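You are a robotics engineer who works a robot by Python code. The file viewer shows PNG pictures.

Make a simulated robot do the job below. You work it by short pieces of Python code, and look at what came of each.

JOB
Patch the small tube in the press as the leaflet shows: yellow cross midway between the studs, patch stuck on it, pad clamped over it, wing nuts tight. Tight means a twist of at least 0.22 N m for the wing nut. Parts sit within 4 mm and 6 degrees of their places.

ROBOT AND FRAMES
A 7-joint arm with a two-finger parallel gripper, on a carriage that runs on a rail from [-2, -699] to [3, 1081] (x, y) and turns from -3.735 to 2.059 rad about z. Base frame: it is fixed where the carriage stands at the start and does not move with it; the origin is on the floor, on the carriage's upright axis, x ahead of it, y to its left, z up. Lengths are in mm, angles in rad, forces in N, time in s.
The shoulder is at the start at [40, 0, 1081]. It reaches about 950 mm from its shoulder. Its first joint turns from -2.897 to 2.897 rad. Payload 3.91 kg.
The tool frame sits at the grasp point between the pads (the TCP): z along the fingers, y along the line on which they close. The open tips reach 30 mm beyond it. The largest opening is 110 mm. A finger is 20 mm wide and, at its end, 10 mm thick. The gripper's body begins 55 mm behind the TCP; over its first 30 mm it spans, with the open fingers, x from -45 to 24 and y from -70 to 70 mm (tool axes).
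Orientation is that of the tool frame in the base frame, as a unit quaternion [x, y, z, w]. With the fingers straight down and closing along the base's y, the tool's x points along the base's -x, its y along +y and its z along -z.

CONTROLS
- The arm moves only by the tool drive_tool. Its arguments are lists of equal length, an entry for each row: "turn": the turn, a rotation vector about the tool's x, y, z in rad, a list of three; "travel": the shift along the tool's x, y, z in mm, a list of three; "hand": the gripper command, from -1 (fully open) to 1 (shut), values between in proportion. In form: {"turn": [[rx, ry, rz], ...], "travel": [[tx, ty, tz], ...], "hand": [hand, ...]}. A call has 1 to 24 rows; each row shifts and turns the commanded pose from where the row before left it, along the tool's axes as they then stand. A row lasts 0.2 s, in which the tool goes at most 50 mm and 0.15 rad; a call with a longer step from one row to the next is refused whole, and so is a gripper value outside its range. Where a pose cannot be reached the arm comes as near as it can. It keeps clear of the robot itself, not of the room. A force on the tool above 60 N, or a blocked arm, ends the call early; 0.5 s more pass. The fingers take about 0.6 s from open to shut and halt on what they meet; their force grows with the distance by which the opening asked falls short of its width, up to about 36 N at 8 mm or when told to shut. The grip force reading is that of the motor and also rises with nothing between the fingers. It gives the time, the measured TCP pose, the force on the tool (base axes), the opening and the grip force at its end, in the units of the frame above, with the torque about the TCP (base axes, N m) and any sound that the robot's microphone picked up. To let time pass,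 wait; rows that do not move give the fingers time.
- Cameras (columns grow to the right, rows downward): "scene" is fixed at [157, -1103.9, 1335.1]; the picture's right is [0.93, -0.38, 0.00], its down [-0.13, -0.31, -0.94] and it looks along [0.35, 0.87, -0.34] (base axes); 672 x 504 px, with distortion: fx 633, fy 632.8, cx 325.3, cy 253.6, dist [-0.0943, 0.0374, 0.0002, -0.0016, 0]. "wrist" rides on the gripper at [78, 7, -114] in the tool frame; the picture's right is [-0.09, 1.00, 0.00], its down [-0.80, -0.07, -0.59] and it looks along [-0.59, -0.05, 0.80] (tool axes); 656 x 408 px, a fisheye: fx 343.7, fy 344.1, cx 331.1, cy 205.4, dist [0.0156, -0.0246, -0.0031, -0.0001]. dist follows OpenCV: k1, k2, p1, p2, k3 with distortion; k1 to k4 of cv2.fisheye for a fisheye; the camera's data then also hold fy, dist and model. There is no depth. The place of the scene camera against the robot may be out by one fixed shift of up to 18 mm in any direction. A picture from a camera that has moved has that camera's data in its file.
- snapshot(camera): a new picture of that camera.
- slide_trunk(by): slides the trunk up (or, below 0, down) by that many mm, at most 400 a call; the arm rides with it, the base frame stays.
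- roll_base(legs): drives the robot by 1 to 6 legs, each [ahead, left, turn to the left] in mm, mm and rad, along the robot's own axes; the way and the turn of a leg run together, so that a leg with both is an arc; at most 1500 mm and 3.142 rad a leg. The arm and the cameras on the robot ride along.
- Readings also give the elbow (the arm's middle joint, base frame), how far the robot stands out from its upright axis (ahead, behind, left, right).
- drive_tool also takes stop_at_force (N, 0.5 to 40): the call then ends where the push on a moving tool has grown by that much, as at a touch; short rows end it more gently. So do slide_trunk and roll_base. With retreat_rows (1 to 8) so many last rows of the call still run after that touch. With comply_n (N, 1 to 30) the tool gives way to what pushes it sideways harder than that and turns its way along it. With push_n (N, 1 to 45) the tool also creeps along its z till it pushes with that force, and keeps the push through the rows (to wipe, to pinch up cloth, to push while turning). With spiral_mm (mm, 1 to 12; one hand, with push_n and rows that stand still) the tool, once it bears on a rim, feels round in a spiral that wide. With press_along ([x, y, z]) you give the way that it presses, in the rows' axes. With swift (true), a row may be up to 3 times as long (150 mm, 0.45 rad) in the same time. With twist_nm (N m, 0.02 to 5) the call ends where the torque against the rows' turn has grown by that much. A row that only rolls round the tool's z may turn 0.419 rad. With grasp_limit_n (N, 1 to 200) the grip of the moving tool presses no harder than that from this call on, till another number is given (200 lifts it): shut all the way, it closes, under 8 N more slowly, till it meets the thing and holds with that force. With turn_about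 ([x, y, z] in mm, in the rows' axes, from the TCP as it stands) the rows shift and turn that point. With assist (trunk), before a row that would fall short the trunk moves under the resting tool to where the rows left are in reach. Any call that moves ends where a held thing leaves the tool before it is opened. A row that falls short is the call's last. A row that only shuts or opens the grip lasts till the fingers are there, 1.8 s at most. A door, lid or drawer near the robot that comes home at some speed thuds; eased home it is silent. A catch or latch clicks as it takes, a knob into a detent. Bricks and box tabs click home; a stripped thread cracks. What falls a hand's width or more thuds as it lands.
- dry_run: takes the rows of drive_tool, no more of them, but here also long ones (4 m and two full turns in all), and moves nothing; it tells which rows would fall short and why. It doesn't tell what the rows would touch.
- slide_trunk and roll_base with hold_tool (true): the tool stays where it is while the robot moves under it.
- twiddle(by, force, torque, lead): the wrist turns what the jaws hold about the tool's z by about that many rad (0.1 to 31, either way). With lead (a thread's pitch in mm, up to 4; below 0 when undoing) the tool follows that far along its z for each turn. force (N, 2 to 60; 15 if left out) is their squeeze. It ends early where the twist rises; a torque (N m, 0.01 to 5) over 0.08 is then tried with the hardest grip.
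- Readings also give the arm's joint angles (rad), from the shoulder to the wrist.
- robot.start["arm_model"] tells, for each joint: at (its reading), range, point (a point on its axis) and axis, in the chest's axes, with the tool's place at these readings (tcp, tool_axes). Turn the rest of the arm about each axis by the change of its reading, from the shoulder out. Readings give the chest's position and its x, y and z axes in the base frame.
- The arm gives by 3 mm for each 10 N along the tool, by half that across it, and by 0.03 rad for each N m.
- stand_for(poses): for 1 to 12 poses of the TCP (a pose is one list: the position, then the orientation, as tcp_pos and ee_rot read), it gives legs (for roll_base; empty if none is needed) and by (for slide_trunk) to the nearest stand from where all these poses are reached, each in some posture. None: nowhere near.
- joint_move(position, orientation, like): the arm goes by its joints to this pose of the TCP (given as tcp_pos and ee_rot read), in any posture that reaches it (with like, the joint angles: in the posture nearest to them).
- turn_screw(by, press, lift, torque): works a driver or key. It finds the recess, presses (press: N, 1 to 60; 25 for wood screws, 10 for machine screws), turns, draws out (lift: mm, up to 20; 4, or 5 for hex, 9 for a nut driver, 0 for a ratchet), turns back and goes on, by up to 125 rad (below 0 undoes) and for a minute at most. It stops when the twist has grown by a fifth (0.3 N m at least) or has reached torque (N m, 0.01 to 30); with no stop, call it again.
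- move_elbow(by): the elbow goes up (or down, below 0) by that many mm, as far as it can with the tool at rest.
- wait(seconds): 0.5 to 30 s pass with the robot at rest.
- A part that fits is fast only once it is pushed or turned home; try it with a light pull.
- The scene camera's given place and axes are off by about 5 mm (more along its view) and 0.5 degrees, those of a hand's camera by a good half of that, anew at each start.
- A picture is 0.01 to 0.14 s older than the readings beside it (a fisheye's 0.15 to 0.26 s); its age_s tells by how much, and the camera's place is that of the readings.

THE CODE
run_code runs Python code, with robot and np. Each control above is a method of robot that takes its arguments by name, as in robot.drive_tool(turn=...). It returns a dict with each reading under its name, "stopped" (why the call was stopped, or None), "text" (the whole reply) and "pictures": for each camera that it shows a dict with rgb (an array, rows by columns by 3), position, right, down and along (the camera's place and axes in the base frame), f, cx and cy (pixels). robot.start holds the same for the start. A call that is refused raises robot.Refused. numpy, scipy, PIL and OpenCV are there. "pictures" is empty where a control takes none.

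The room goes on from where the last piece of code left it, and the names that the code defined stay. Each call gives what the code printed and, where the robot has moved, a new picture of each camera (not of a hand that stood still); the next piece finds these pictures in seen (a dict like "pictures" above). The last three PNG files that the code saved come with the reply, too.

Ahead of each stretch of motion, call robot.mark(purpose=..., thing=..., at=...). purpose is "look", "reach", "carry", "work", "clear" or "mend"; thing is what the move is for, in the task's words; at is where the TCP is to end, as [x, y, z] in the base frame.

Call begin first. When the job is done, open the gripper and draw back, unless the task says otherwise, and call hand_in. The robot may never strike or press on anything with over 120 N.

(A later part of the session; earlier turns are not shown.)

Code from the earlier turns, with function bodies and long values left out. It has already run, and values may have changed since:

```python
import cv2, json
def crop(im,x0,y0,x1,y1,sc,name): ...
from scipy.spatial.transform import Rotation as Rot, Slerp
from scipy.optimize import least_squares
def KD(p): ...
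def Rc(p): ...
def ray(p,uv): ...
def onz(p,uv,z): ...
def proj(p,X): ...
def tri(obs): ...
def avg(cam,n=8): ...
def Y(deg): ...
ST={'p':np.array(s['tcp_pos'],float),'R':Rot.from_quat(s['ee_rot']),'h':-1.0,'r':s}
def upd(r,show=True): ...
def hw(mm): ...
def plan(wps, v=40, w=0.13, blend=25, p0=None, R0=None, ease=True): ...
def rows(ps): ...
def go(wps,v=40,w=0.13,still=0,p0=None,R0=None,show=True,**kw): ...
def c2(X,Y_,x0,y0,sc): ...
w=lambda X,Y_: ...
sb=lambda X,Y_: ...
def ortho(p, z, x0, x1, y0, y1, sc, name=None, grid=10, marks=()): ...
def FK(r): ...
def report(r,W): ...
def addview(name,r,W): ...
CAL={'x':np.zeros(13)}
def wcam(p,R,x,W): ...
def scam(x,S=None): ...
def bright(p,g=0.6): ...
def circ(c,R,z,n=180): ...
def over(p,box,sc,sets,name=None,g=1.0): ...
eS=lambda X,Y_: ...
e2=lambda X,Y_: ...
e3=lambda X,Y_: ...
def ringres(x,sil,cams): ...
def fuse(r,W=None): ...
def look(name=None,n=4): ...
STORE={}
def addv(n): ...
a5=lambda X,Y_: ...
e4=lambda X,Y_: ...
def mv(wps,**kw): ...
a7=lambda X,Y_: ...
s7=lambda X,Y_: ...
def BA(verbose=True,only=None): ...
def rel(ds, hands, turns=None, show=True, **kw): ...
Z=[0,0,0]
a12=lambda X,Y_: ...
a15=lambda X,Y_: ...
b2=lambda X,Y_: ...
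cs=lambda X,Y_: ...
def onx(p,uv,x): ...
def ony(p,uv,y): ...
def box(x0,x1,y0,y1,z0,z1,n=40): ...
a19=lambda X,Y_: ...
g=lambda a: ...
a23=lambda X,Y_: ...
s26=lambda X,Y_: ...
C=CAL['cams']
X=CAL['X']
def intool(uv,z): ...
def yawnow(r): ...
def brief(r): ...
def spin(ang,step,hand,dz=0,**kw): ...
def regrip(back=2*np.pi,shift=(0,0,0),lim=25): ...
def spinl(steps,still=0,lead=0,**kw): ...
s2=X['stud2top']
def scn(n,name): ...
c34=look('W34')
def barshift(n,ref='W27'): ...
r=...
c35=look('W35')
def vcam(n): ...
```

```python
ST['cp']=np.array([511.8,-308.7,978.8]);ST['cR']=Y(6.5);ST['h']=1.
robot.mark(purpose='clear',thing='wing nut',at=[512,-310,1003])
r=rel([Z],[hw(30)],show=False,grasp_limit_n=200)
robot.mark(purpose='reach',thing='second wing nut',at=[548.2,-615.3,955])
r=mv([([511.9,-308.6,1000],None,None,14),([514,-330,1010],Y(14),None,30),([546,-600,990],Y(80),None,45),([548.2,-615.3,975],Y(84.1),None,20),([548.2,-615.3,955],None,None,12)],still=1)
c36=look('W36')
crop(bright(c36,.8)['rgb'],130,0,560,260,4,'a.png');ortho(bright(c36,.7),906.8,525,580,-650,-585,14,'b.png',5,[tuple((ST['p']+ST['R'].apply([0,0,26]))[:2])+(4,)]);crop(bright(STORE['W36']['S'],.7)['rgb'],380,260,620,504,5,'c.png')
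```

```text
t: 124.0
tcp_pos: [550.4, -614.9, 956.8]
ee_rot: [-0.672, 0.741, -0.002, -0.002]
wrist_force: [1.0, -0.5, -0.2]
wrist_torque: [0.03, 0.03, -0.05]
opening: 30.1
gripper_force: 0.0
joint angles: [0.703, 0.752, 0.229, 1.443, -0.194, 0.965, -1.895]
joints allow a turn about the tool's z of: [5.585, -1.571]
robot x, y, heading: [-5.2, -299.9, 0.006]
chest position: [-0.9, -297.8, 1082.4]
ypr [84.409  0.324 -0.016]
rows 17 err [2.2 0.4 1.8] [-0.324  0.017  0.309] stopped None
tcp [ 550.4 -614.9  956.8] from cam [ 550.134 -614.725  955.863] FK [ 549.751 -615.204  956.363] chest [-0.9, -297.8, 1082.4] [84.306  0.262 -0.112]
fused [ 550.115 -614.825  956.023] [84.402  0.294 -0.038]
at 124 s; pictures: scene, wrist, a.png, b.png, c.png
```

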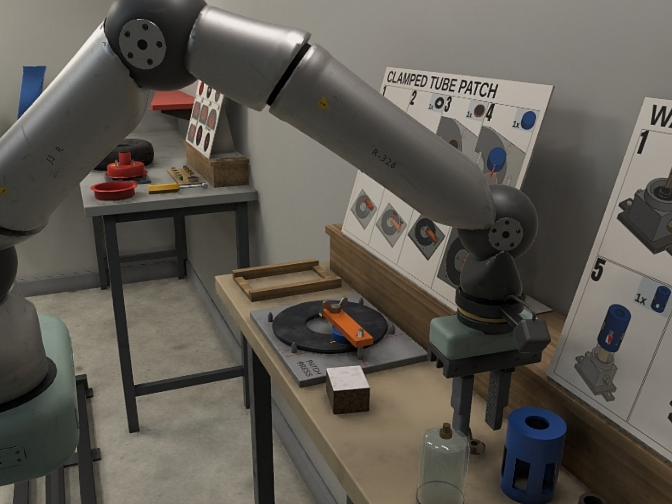

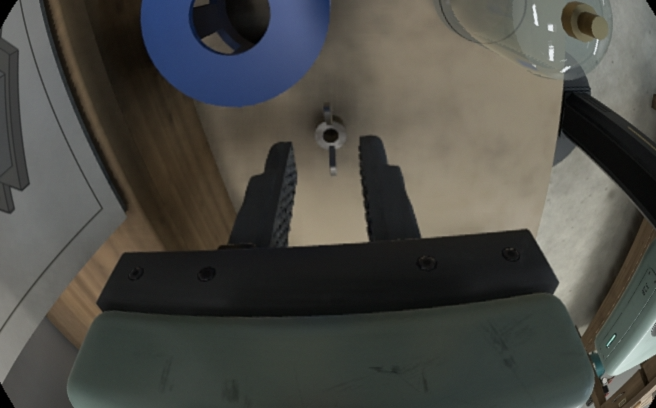

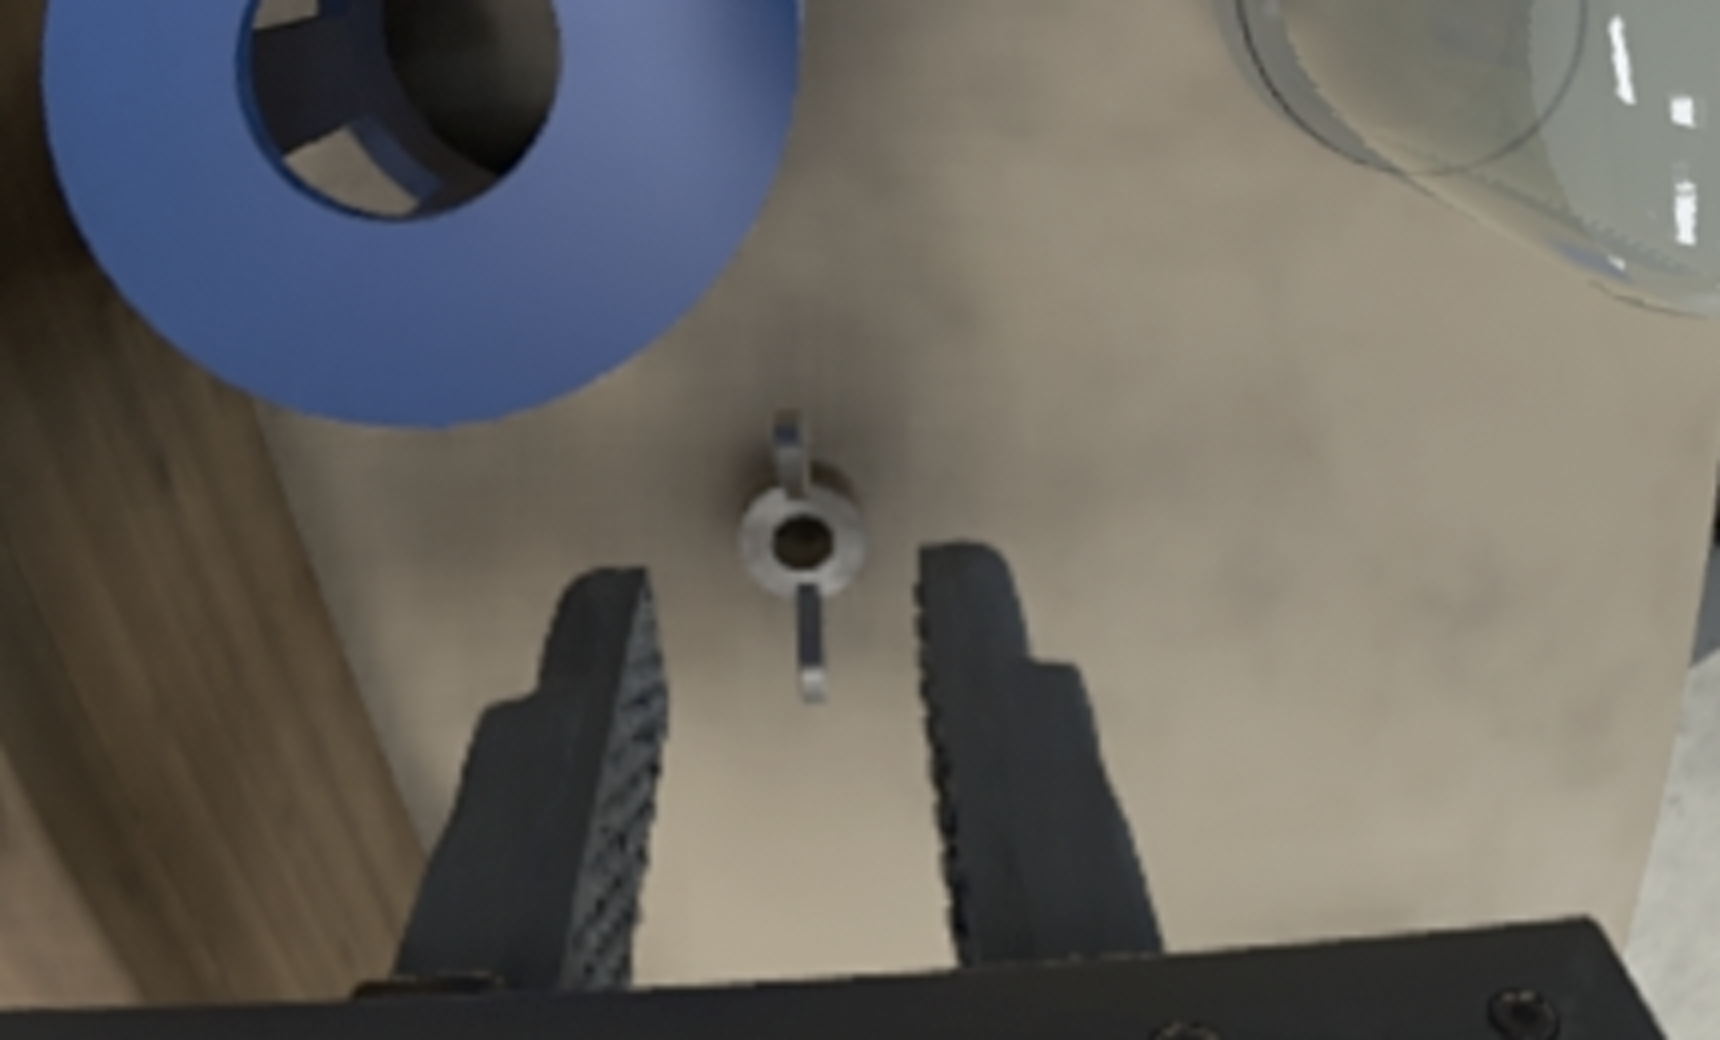

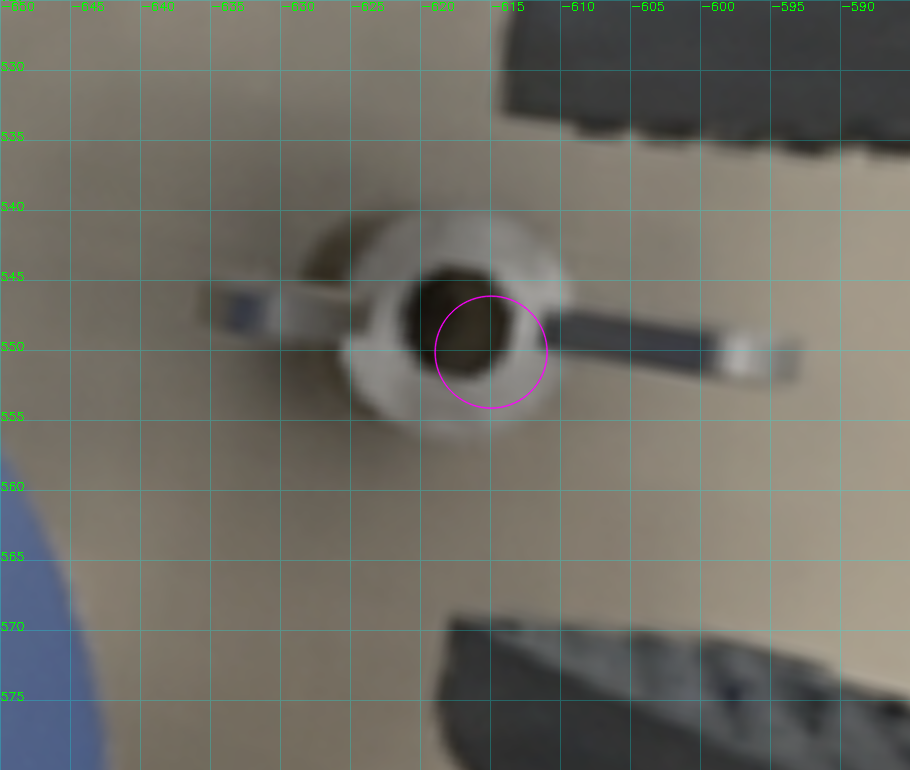

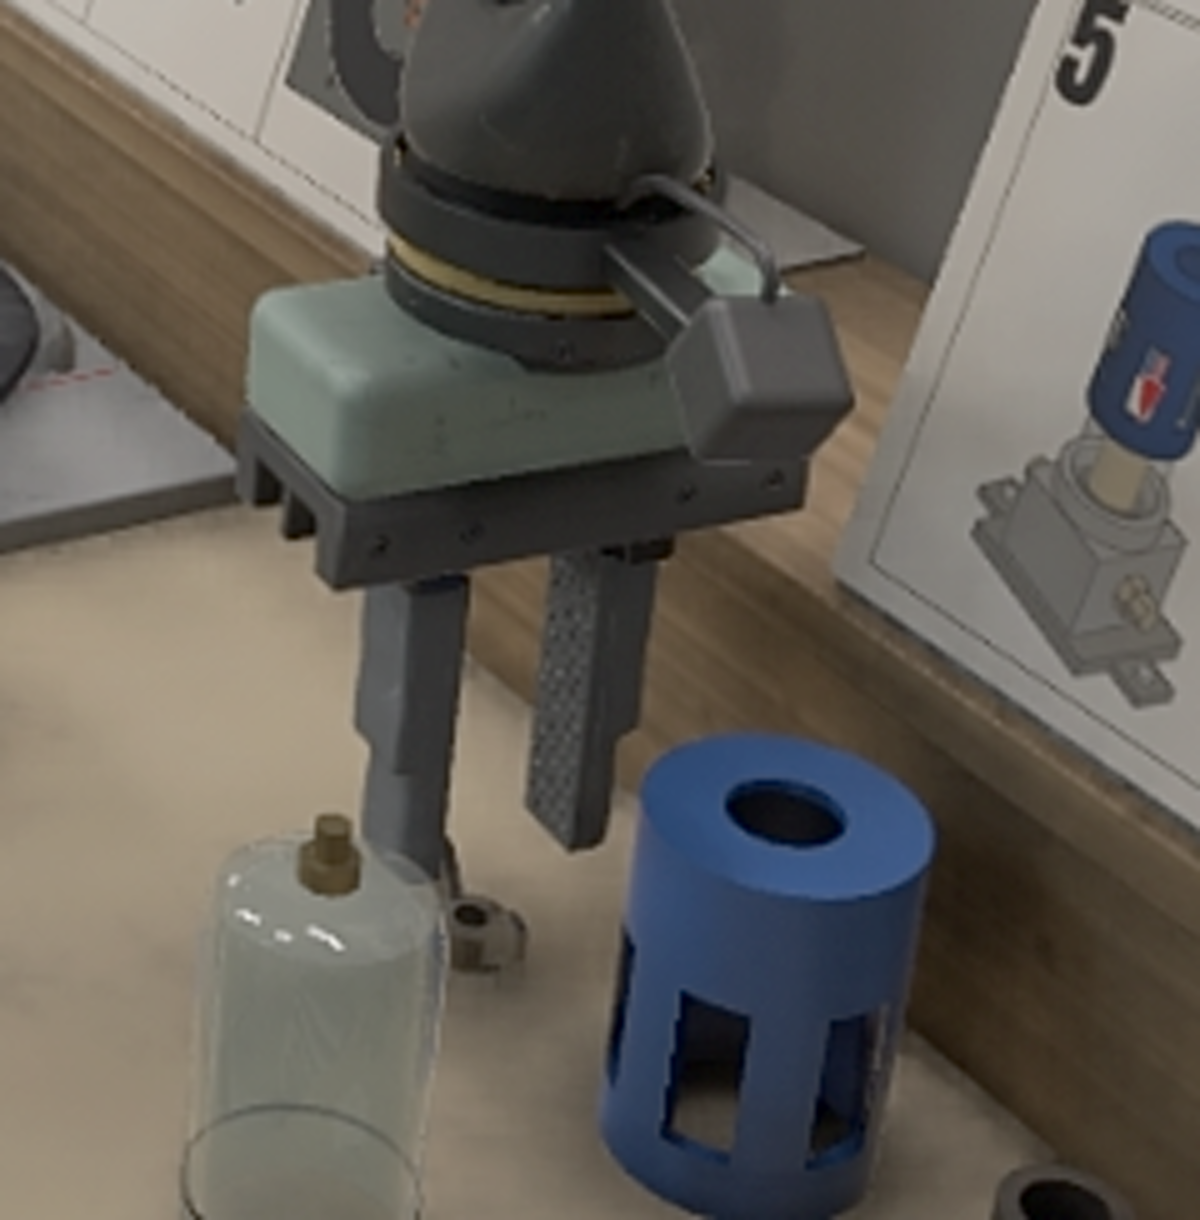

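```python
ST['cp']=ST['p'].copy();ST['cR']=Rot.from_euler('x',-0.2,degrees=True)*Y(84.3)
robot.mark(purpose='reach',thing='second wing nut',at=[548,-617,932.7])
r=mv([([548.1,-617,932.9],Y(84.1),hw(25),8)],show=False)
r=rel([Z,Z],[1,1],grasp_limit_n=25,show=False);brief(r)
c37=look('W37')
if 14.5<r['opening']<17.5:
    robot.mark(purpose='carry',thing='second wing nut',at=[512,-395.7,998])
    r=mv([([547,-615,960],None,None,15),([540,-600,985],Y(92),None,28),([518,-550,1005],Y(116)),([512,-410,1008],Y(178)),([512,-395.7,1005],Y(188),None,15),([512,-395.7,998],None,None,7)],w=0.147,still=1)
c38=look('W38')
crop(bright(c37,.7)['rgb'],250,100,410,220,7,'a.png');crop(bright(c38,.8)['rgb'],130,0,560,260,4,'b.png');crop(bright(STORE['W38']['S'],.7)['rgb'],305,265,395,365,12,'c.png')
```

```text
rows 4 err [0.2 0.  1.1] [ 0.324 -0.017  0.224] stopped None
t 126.3 p [ 548.  -616.7  933.7] ypr [84.3 -0.2 -0.1] F [0.1, -0.7, -0.2] [0.15, -0.09, 0.06] T [0.0, -0.01, 0.0] op 15.8 21.1 q3,7 0.229 -1.901 ["joints allow a turn about the tool's z of: [5.585, -1.571]"]
tcp [ 548.3 -617.1  934.1] from cam [ 548.163 -616.932  934.646] FK [ 547.647 -616.55   933.364] chest [-1.0, -297.8, 1082.4] [84.379 -0.339 -0.044]
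fused [ 548.003 -616.749  933.707] [84.411 -0.254 -0.077]
t: 130.0
tcp_pos: [512.8, -396.3, 998.8]
ee_rot: [0.997, 0.072, 0.0, -0.001]
wrist_force: [0.9, -0.4, 0.0]
wrist_torque: [0.0, 0.03, 0.01]
opening: 15.8
gripper_force: 20.9
joint angles: [0.932, 0.609, 0.955, 1.88, -0.597, 0.97, -2.991]
joints allow a turn about the tool's z of: [6.283, -0.349]
robot x, y, heading: [-5.2, -299.9, 0.006]
chest position: [-0.9, -297.9, 1082.2]
ypr [-171.739    0.008   -0.114]
rows 18 err [ 0.8 -0.6  0.8] [0.114 0.008 0.261] stopped None
tcp [ 512.8 -396.3  998.8] from cam [ 512.944 -395.356  999.604] FK [ 511.482 -396.173  999.006] chest [-0.9, -297.9, 1082.2] [-171.788    0.04    -0.209]
fused [ 512.401 -395.798  998.807] [-171.767    0.005   -0.164]
at 130 s; pictures: scene, wrist, a.png, b.png, c.png
```

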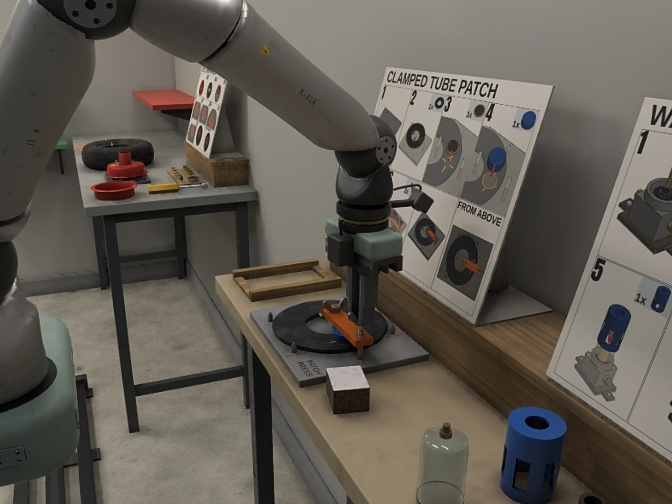

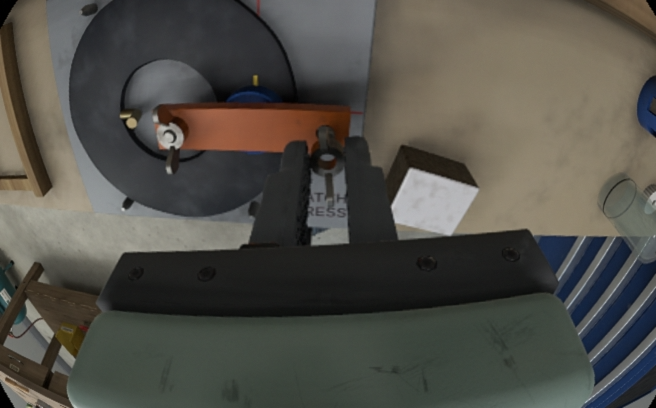

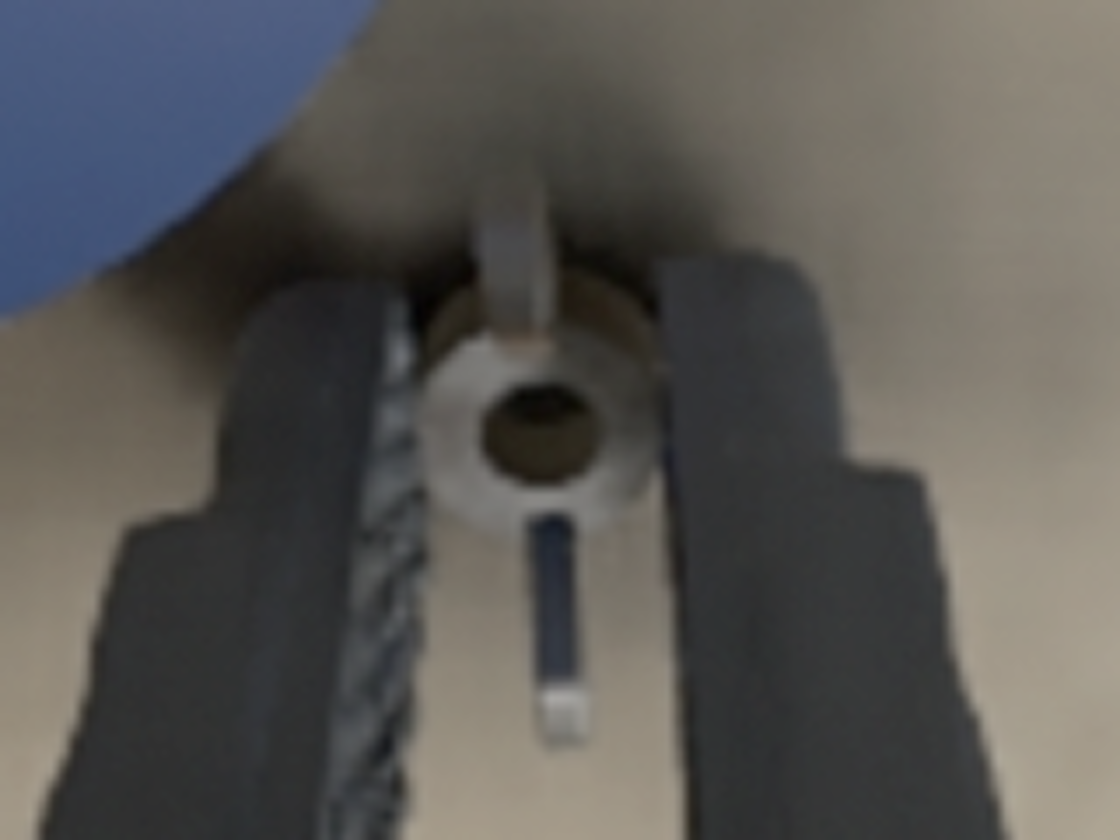

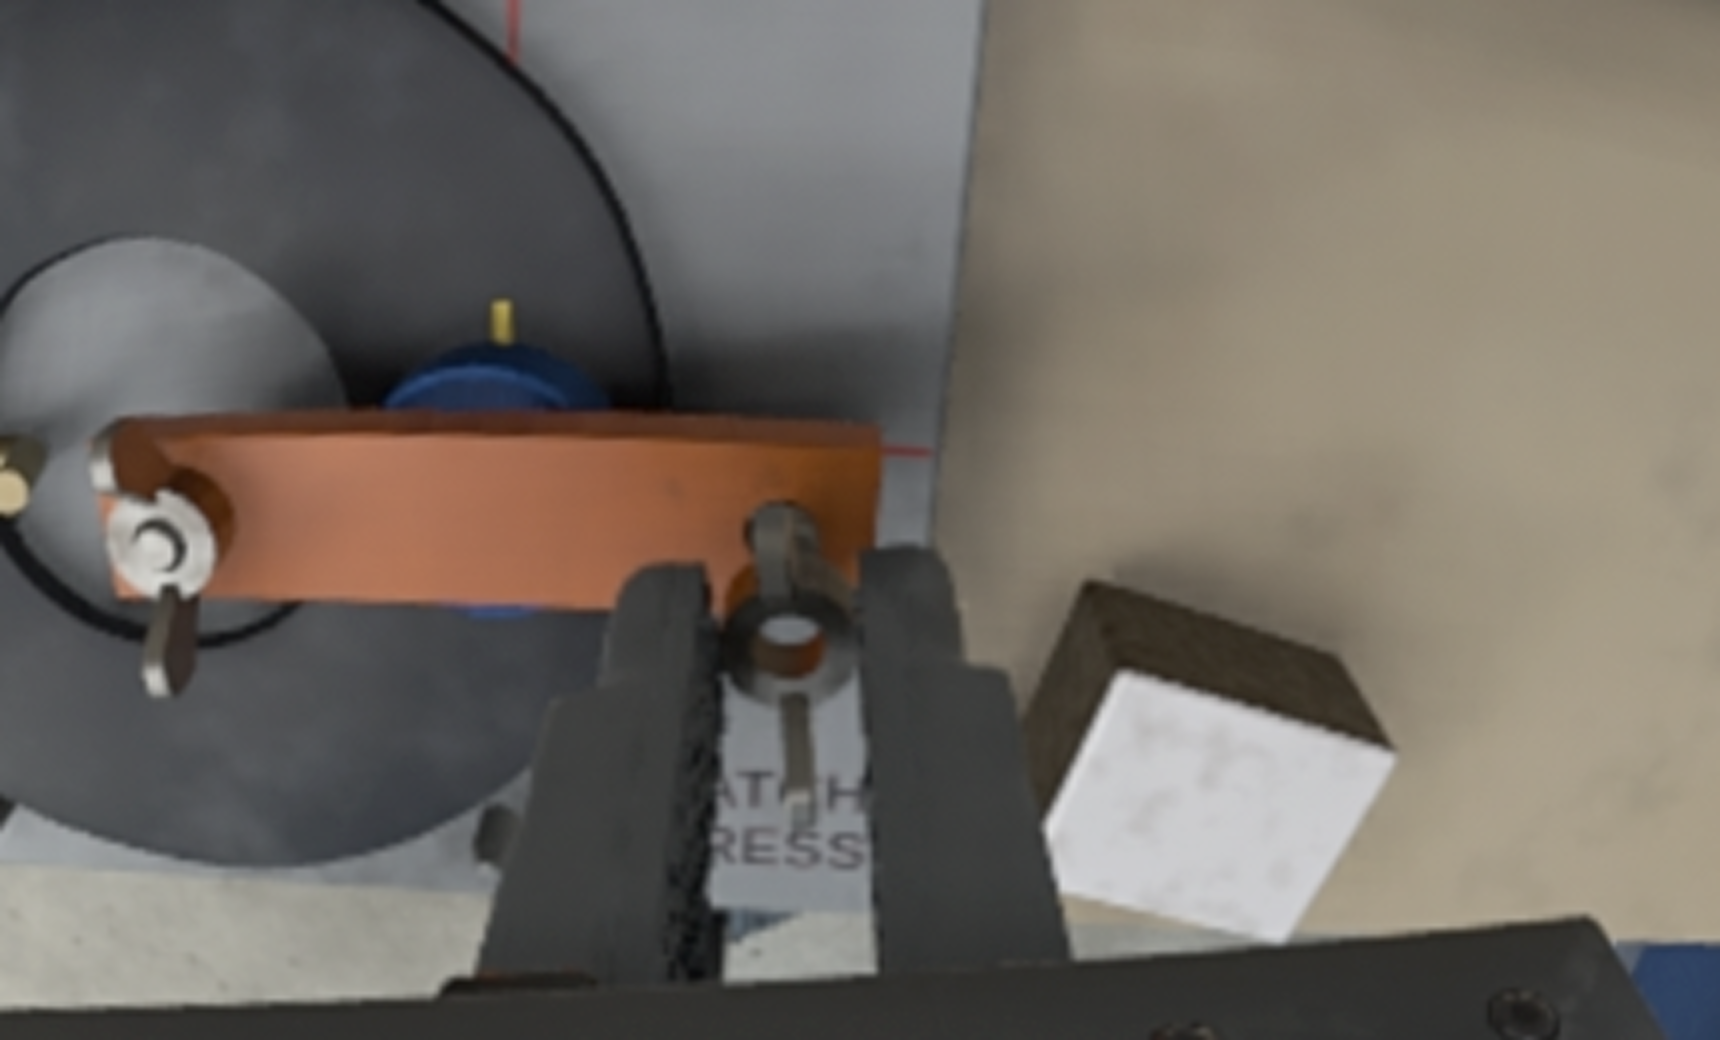

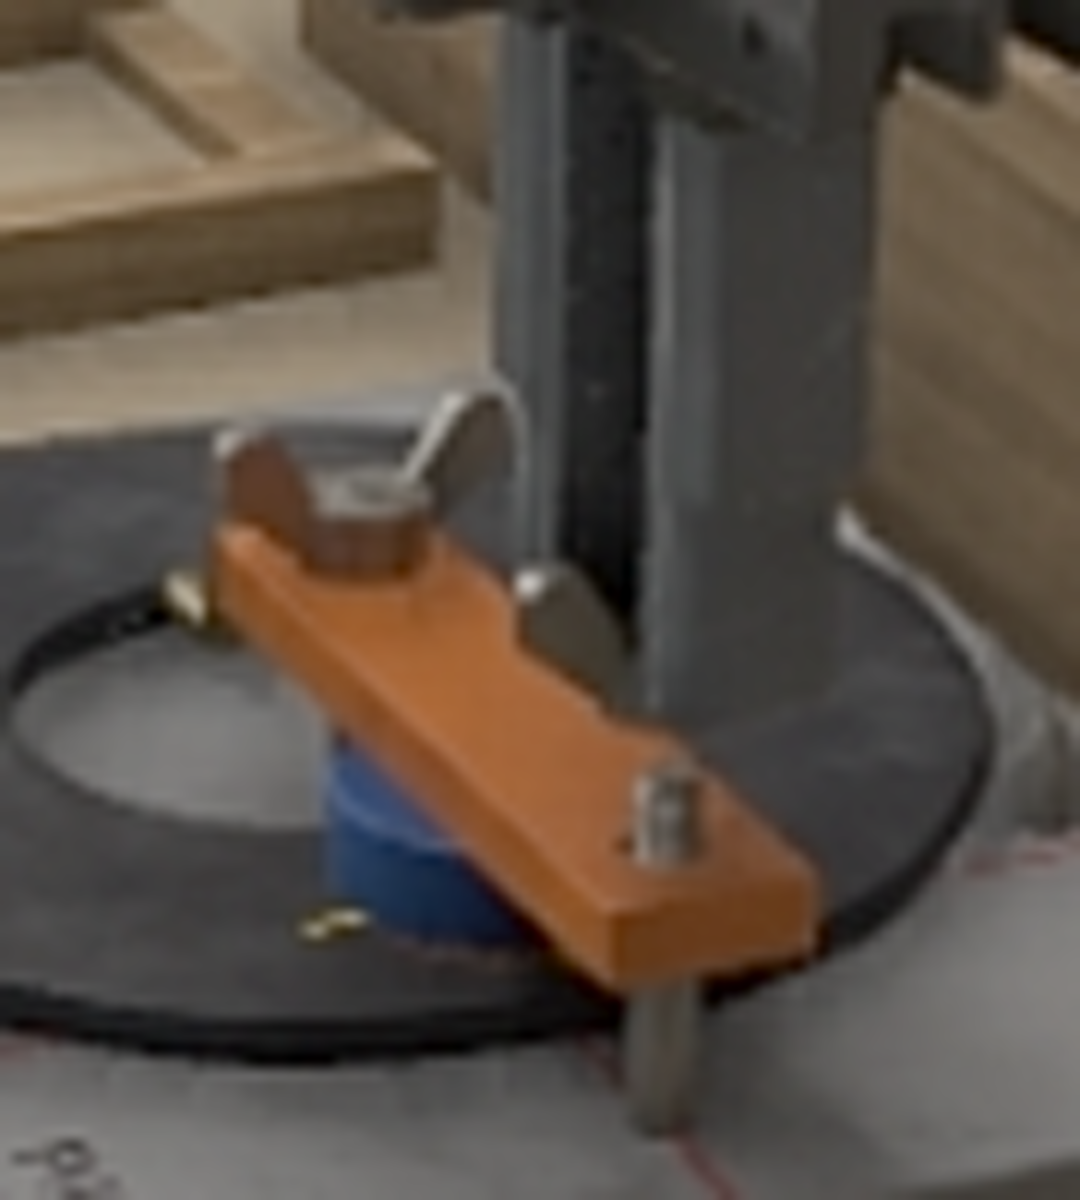

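```python
def localize(n,obs):
    v=STORE[n]
    def f(x):
        c=wcam(v['p']+x[:3],Rot.from_rotvec(x[3:])*v['R'],CAL['x'],v['W'])
        return np.r_[x[:3]/.6,x[3:]/.001,((proj(c,[CAL['X'][k] for k in obs])-list(obs.values()))/.45).ravel()]
    so=least_squares(f,np.zeros(6),x_scale='jac');x=so.x;print('dp',x[:3],np.degrees(x[3:]),'res',(so.fun[6:]*.45).round(1))
    p,R=v['p']+x[:3],Rot.from_rotvec(x[3:])*v['R'];return p,R,wcam(p,R,CAL['x'],v['W'])
p38,R38,c38=localize('W38',{'stud1top':a19(154,549),'redend4':a19(932,452),'blk2':a19(1119,669),'blk3':a19(1397,755),'peg3':(85.3,12.5),'peg2':(124,209.5)})
nt=intool(a19(789,647),26.7);nw=p38+R38.apply(nt);print(nt,nw,s2)
over(c38,(295,110,360,190),16,[circ(s2,4,s2[2]-1.5,60),circ(s2,4,945,60),circ(nw,4,nw[2],60),circ(nw,8.3,nw[2],60),circ(nw,8.3,nw[2]-8.3,60)],'a.png',.6);
```

```text
dp [ 0.034 -0.169  3.426] [ 0.057 -0.08  -0.097] res [ 1.6  0.3  0.3  1.   0.   1.  -0.2 -0.1 -3.3 -1.6  0.3 -1. ]
[-0.334  0.119 26.7  ] [ 512.15  -396.03   975.532] [ 511.959 -395.718  953.969]
at 130 s; pictures: a.png
```

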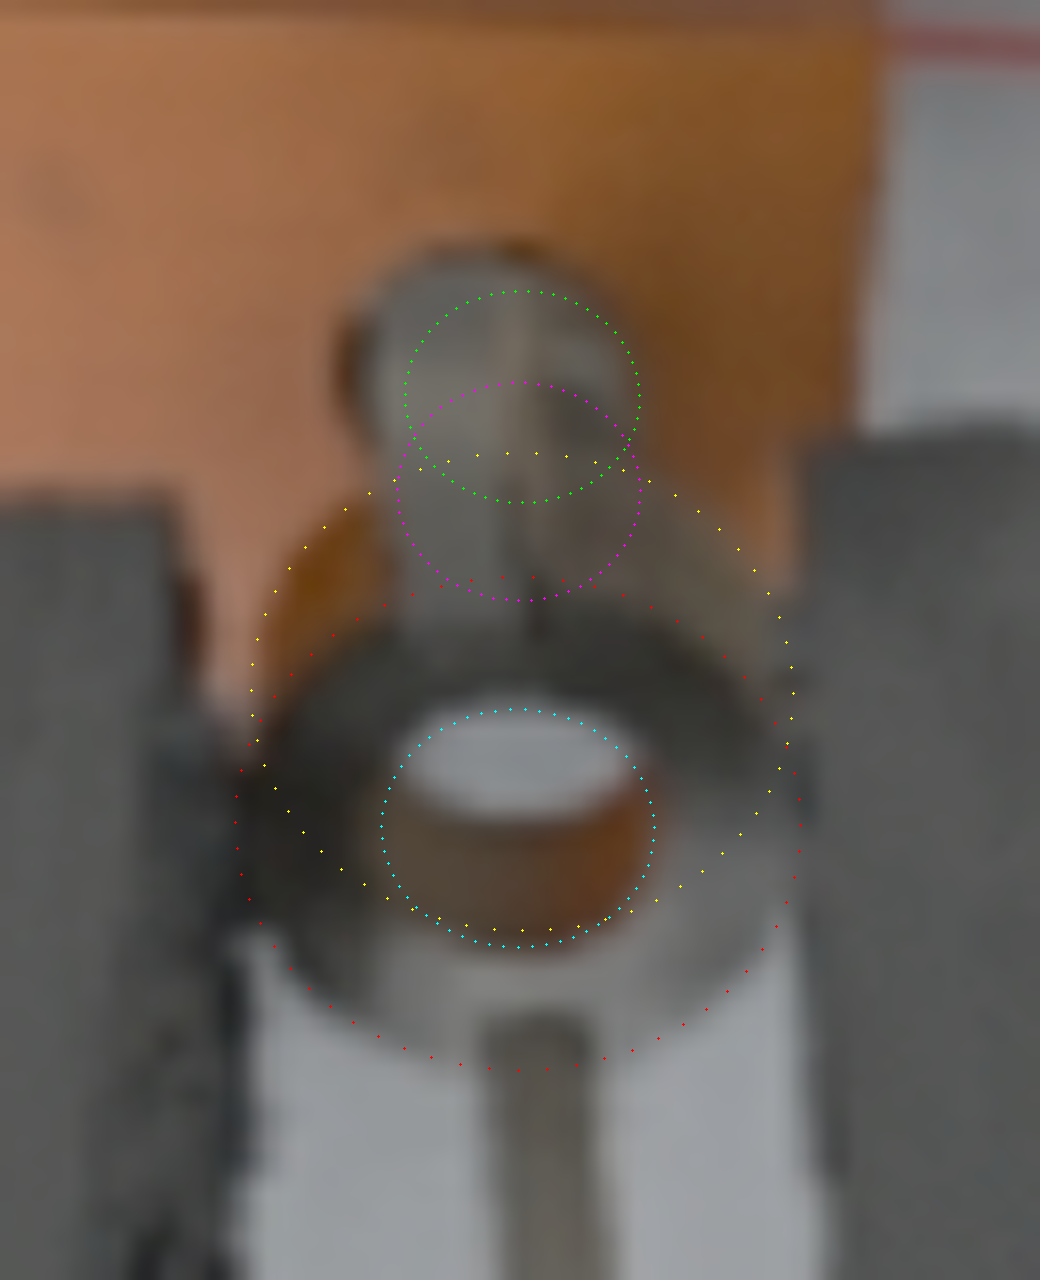

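```python
r=brief(robot.wait(seconds=0.5));c38=look('W38')
ks=['stud1top','redend4','blk2','blk3','peg3','peg2','blk1']
over(c38,(60,0,500,250),4,[[X[k] for k in ks]],'b.png',.8);print(proj(c38,[X[k] for k in ks]))
nw=ST['p']+ST['R'].apply(nt)
over(c38,(295,110,360,190),16,[circ(s2,4,s2[2]-1.5,60),circ(s2,4,945,60),circ(nw,4,nw[2],60),circ(nw,8.3,nw[2],60),circ(nw,8.3,nw[2]-8.3,60)],'a.png',.6);
```

```text
t 130.5 p [ 512.3 -396.   998.9] ypr [-171.9    0.    -0.1] F [-0.8, 0.1, -1.0] [0.05, 0.34, -0.2] T [0.01, -0.01, -0.03] op 15.8 21.4 q3,7 0.953 -2.99 []
tcp [ 512.7 -396.2  998.8] from cam [ 512.837 -395.2    999.604] FK [ 511.243 -397.038  999.361] chest [-1.0, -297.8, 1082.2] [-171.94     0.037   -0.077]
fused [ 512.255 -396.021  998.924] [-171.891    0.003   -0.127]
[[167.063 139.585]
 [363.039 115.026]
 [410.215 170.038]
 [480.092 190.435]
 [ 78.401  11.595]
 [122.262 210.866]
 [385.331 222.13 ]]
at 131 s; pictures: scene, wrist, b.png, a.png
```

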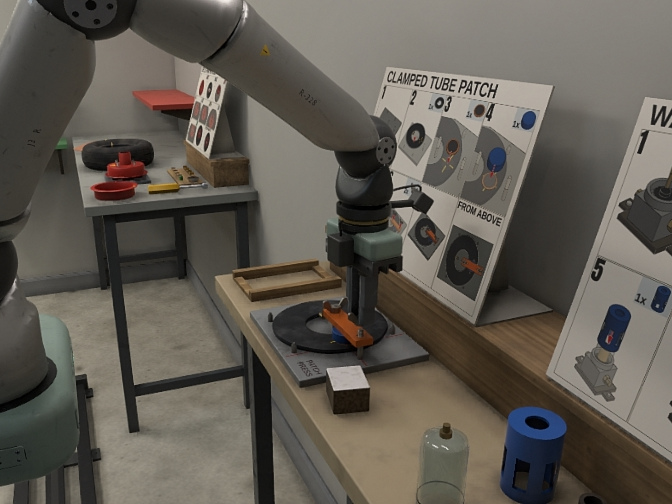

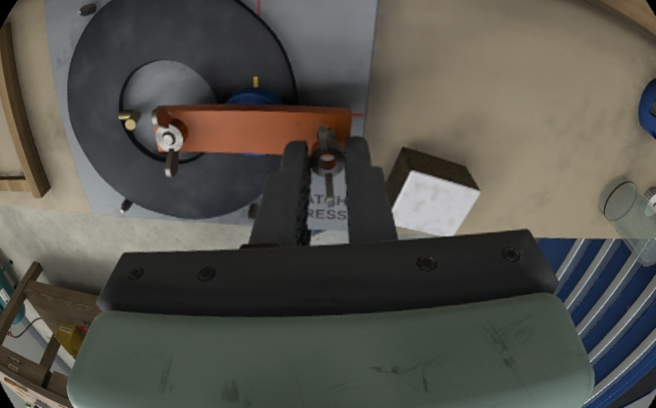

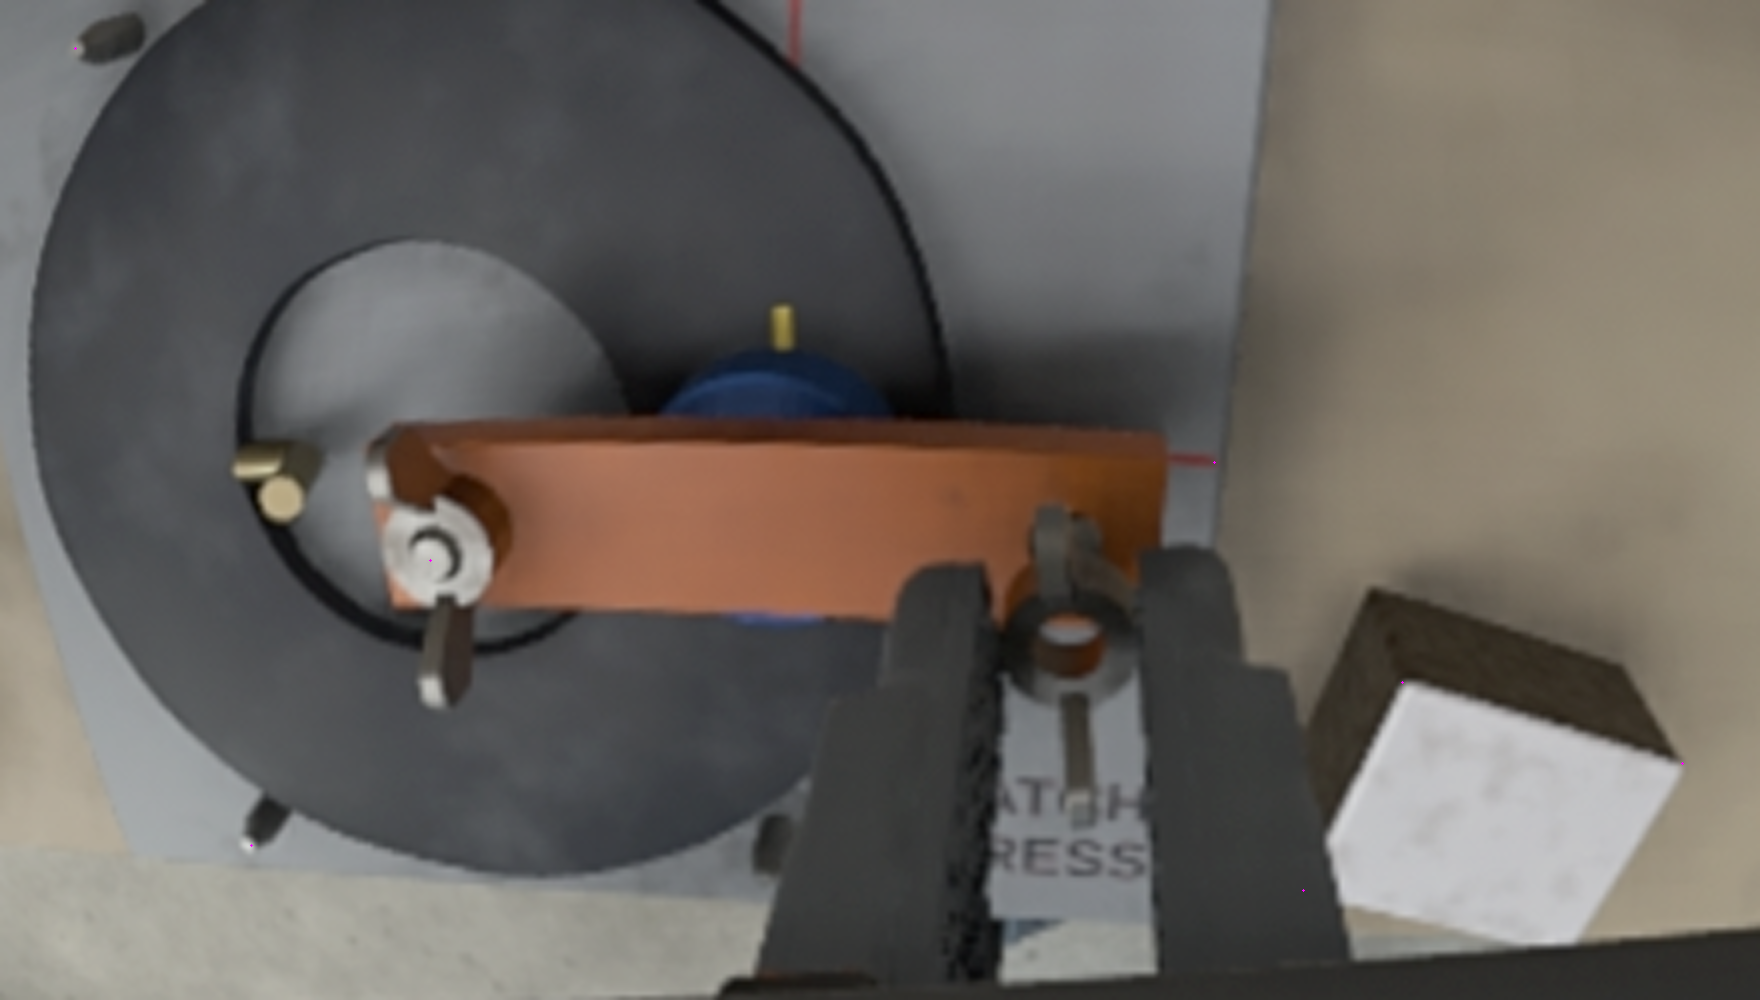

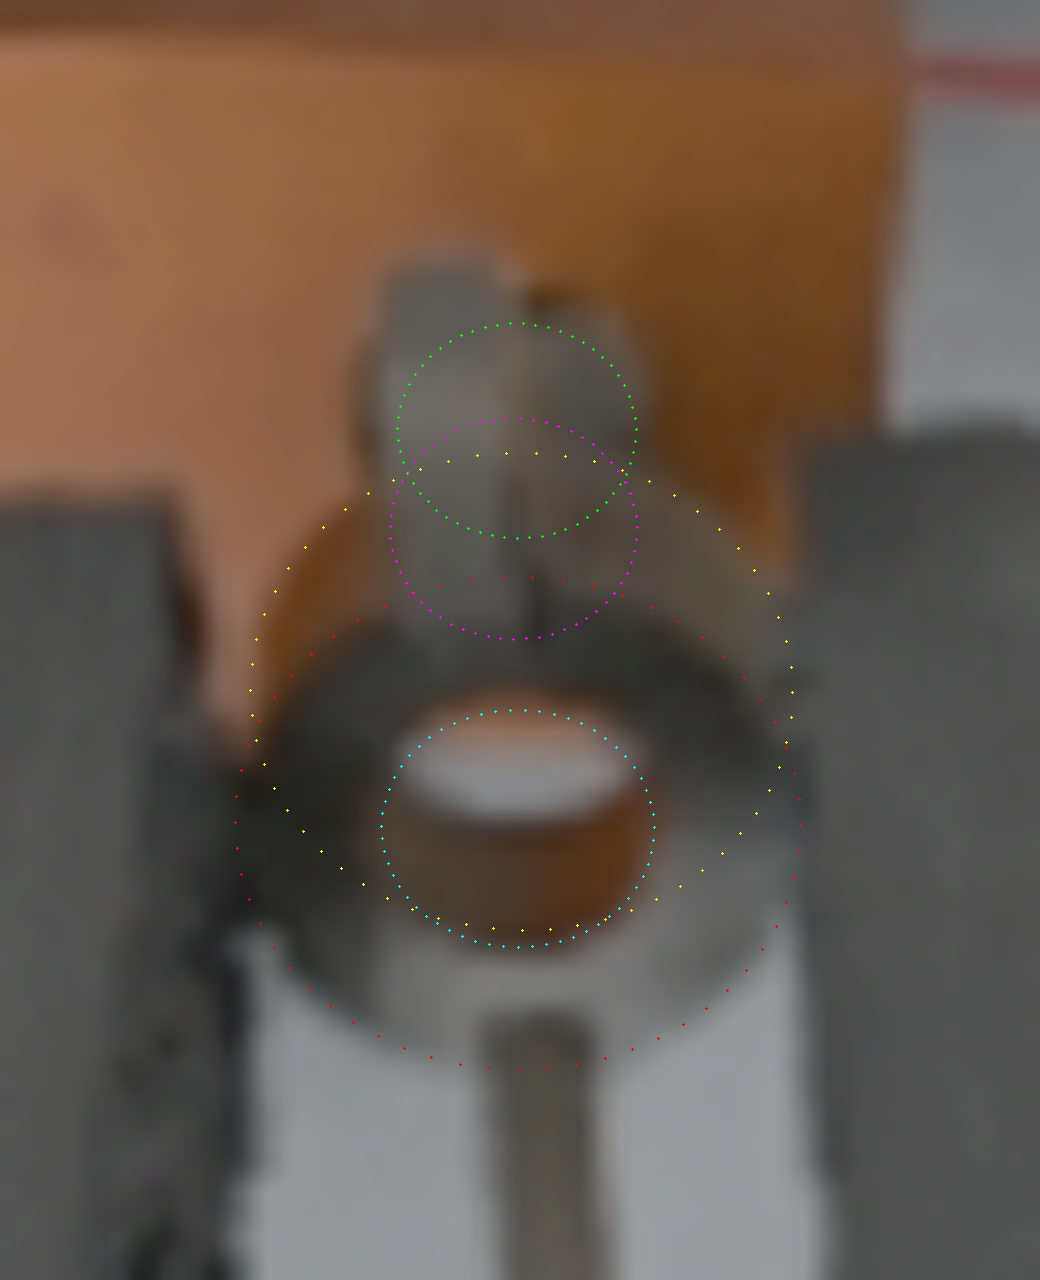

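```python
ST['cp']=ST['p'].copy();t=ST['cp']+[.4,.3,0]
robot.mark(purpose='carry',thing='second wing nut',at=[float(t[0]),float(t[1]),985])
r=mv([([t[0],t[1],992],None,None,4),([t[0],t[1],982.5],None,None,1.5)],stop_at_force=3.5)
c39=look('W39')
crop(bright(c39,.6)['rgb'],250,100,410,220,7,'a.png');scn('W39','c.png')
```

```text
t: 132.9
tcp_pos: [513.2, -396.3, 986.2]
ee_rot: [0.997, 0.071, 0.0, -0.001]
wrist_force: [-0.3, 1.0, 0.3]
wrist_torque: [-0.03, -0.05, 0.01]
opening: 15.8
gripper_force: 21.0
joint angles: [0.984, 0.691, 1.045, 1.89, -0.716, 0.993, -2.897]
joints allow a turn about the tool's z of: [6.283, -0.349]
robot x, y, heading: [-5.2, -299.8, 0.006]
chest position: [-1.0, -297.7, 1082.1]
stopped in row 9: the force on the tool changed by as much as was asked; the commanded pose now lies on the row's line, as far along as the tool got
ypr [-171.853    0.008   -0.114]
rows 10 err [ 0.545 -0.579  3.7  ] [0.114 0.008 0.147] stopped stopped in row 9: the force on the tool changed by as much as was asked; the commanded pose now lies on the row's line, as far along as the tool got
tcp [ 513.2 -396.3  986.2] from cam [ 512.937 -394.7    983.704] FK [ 511.713 -396.729  985.355] chest [-1.0, -297.7, 1082.1] [-171.961    0.027   -0.095]
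fused [ 512.629 -395.779  984.744] [-171.878    0.031   -0.141]
at 133 s; pictures: scene, wrist, a.png, c.png
```

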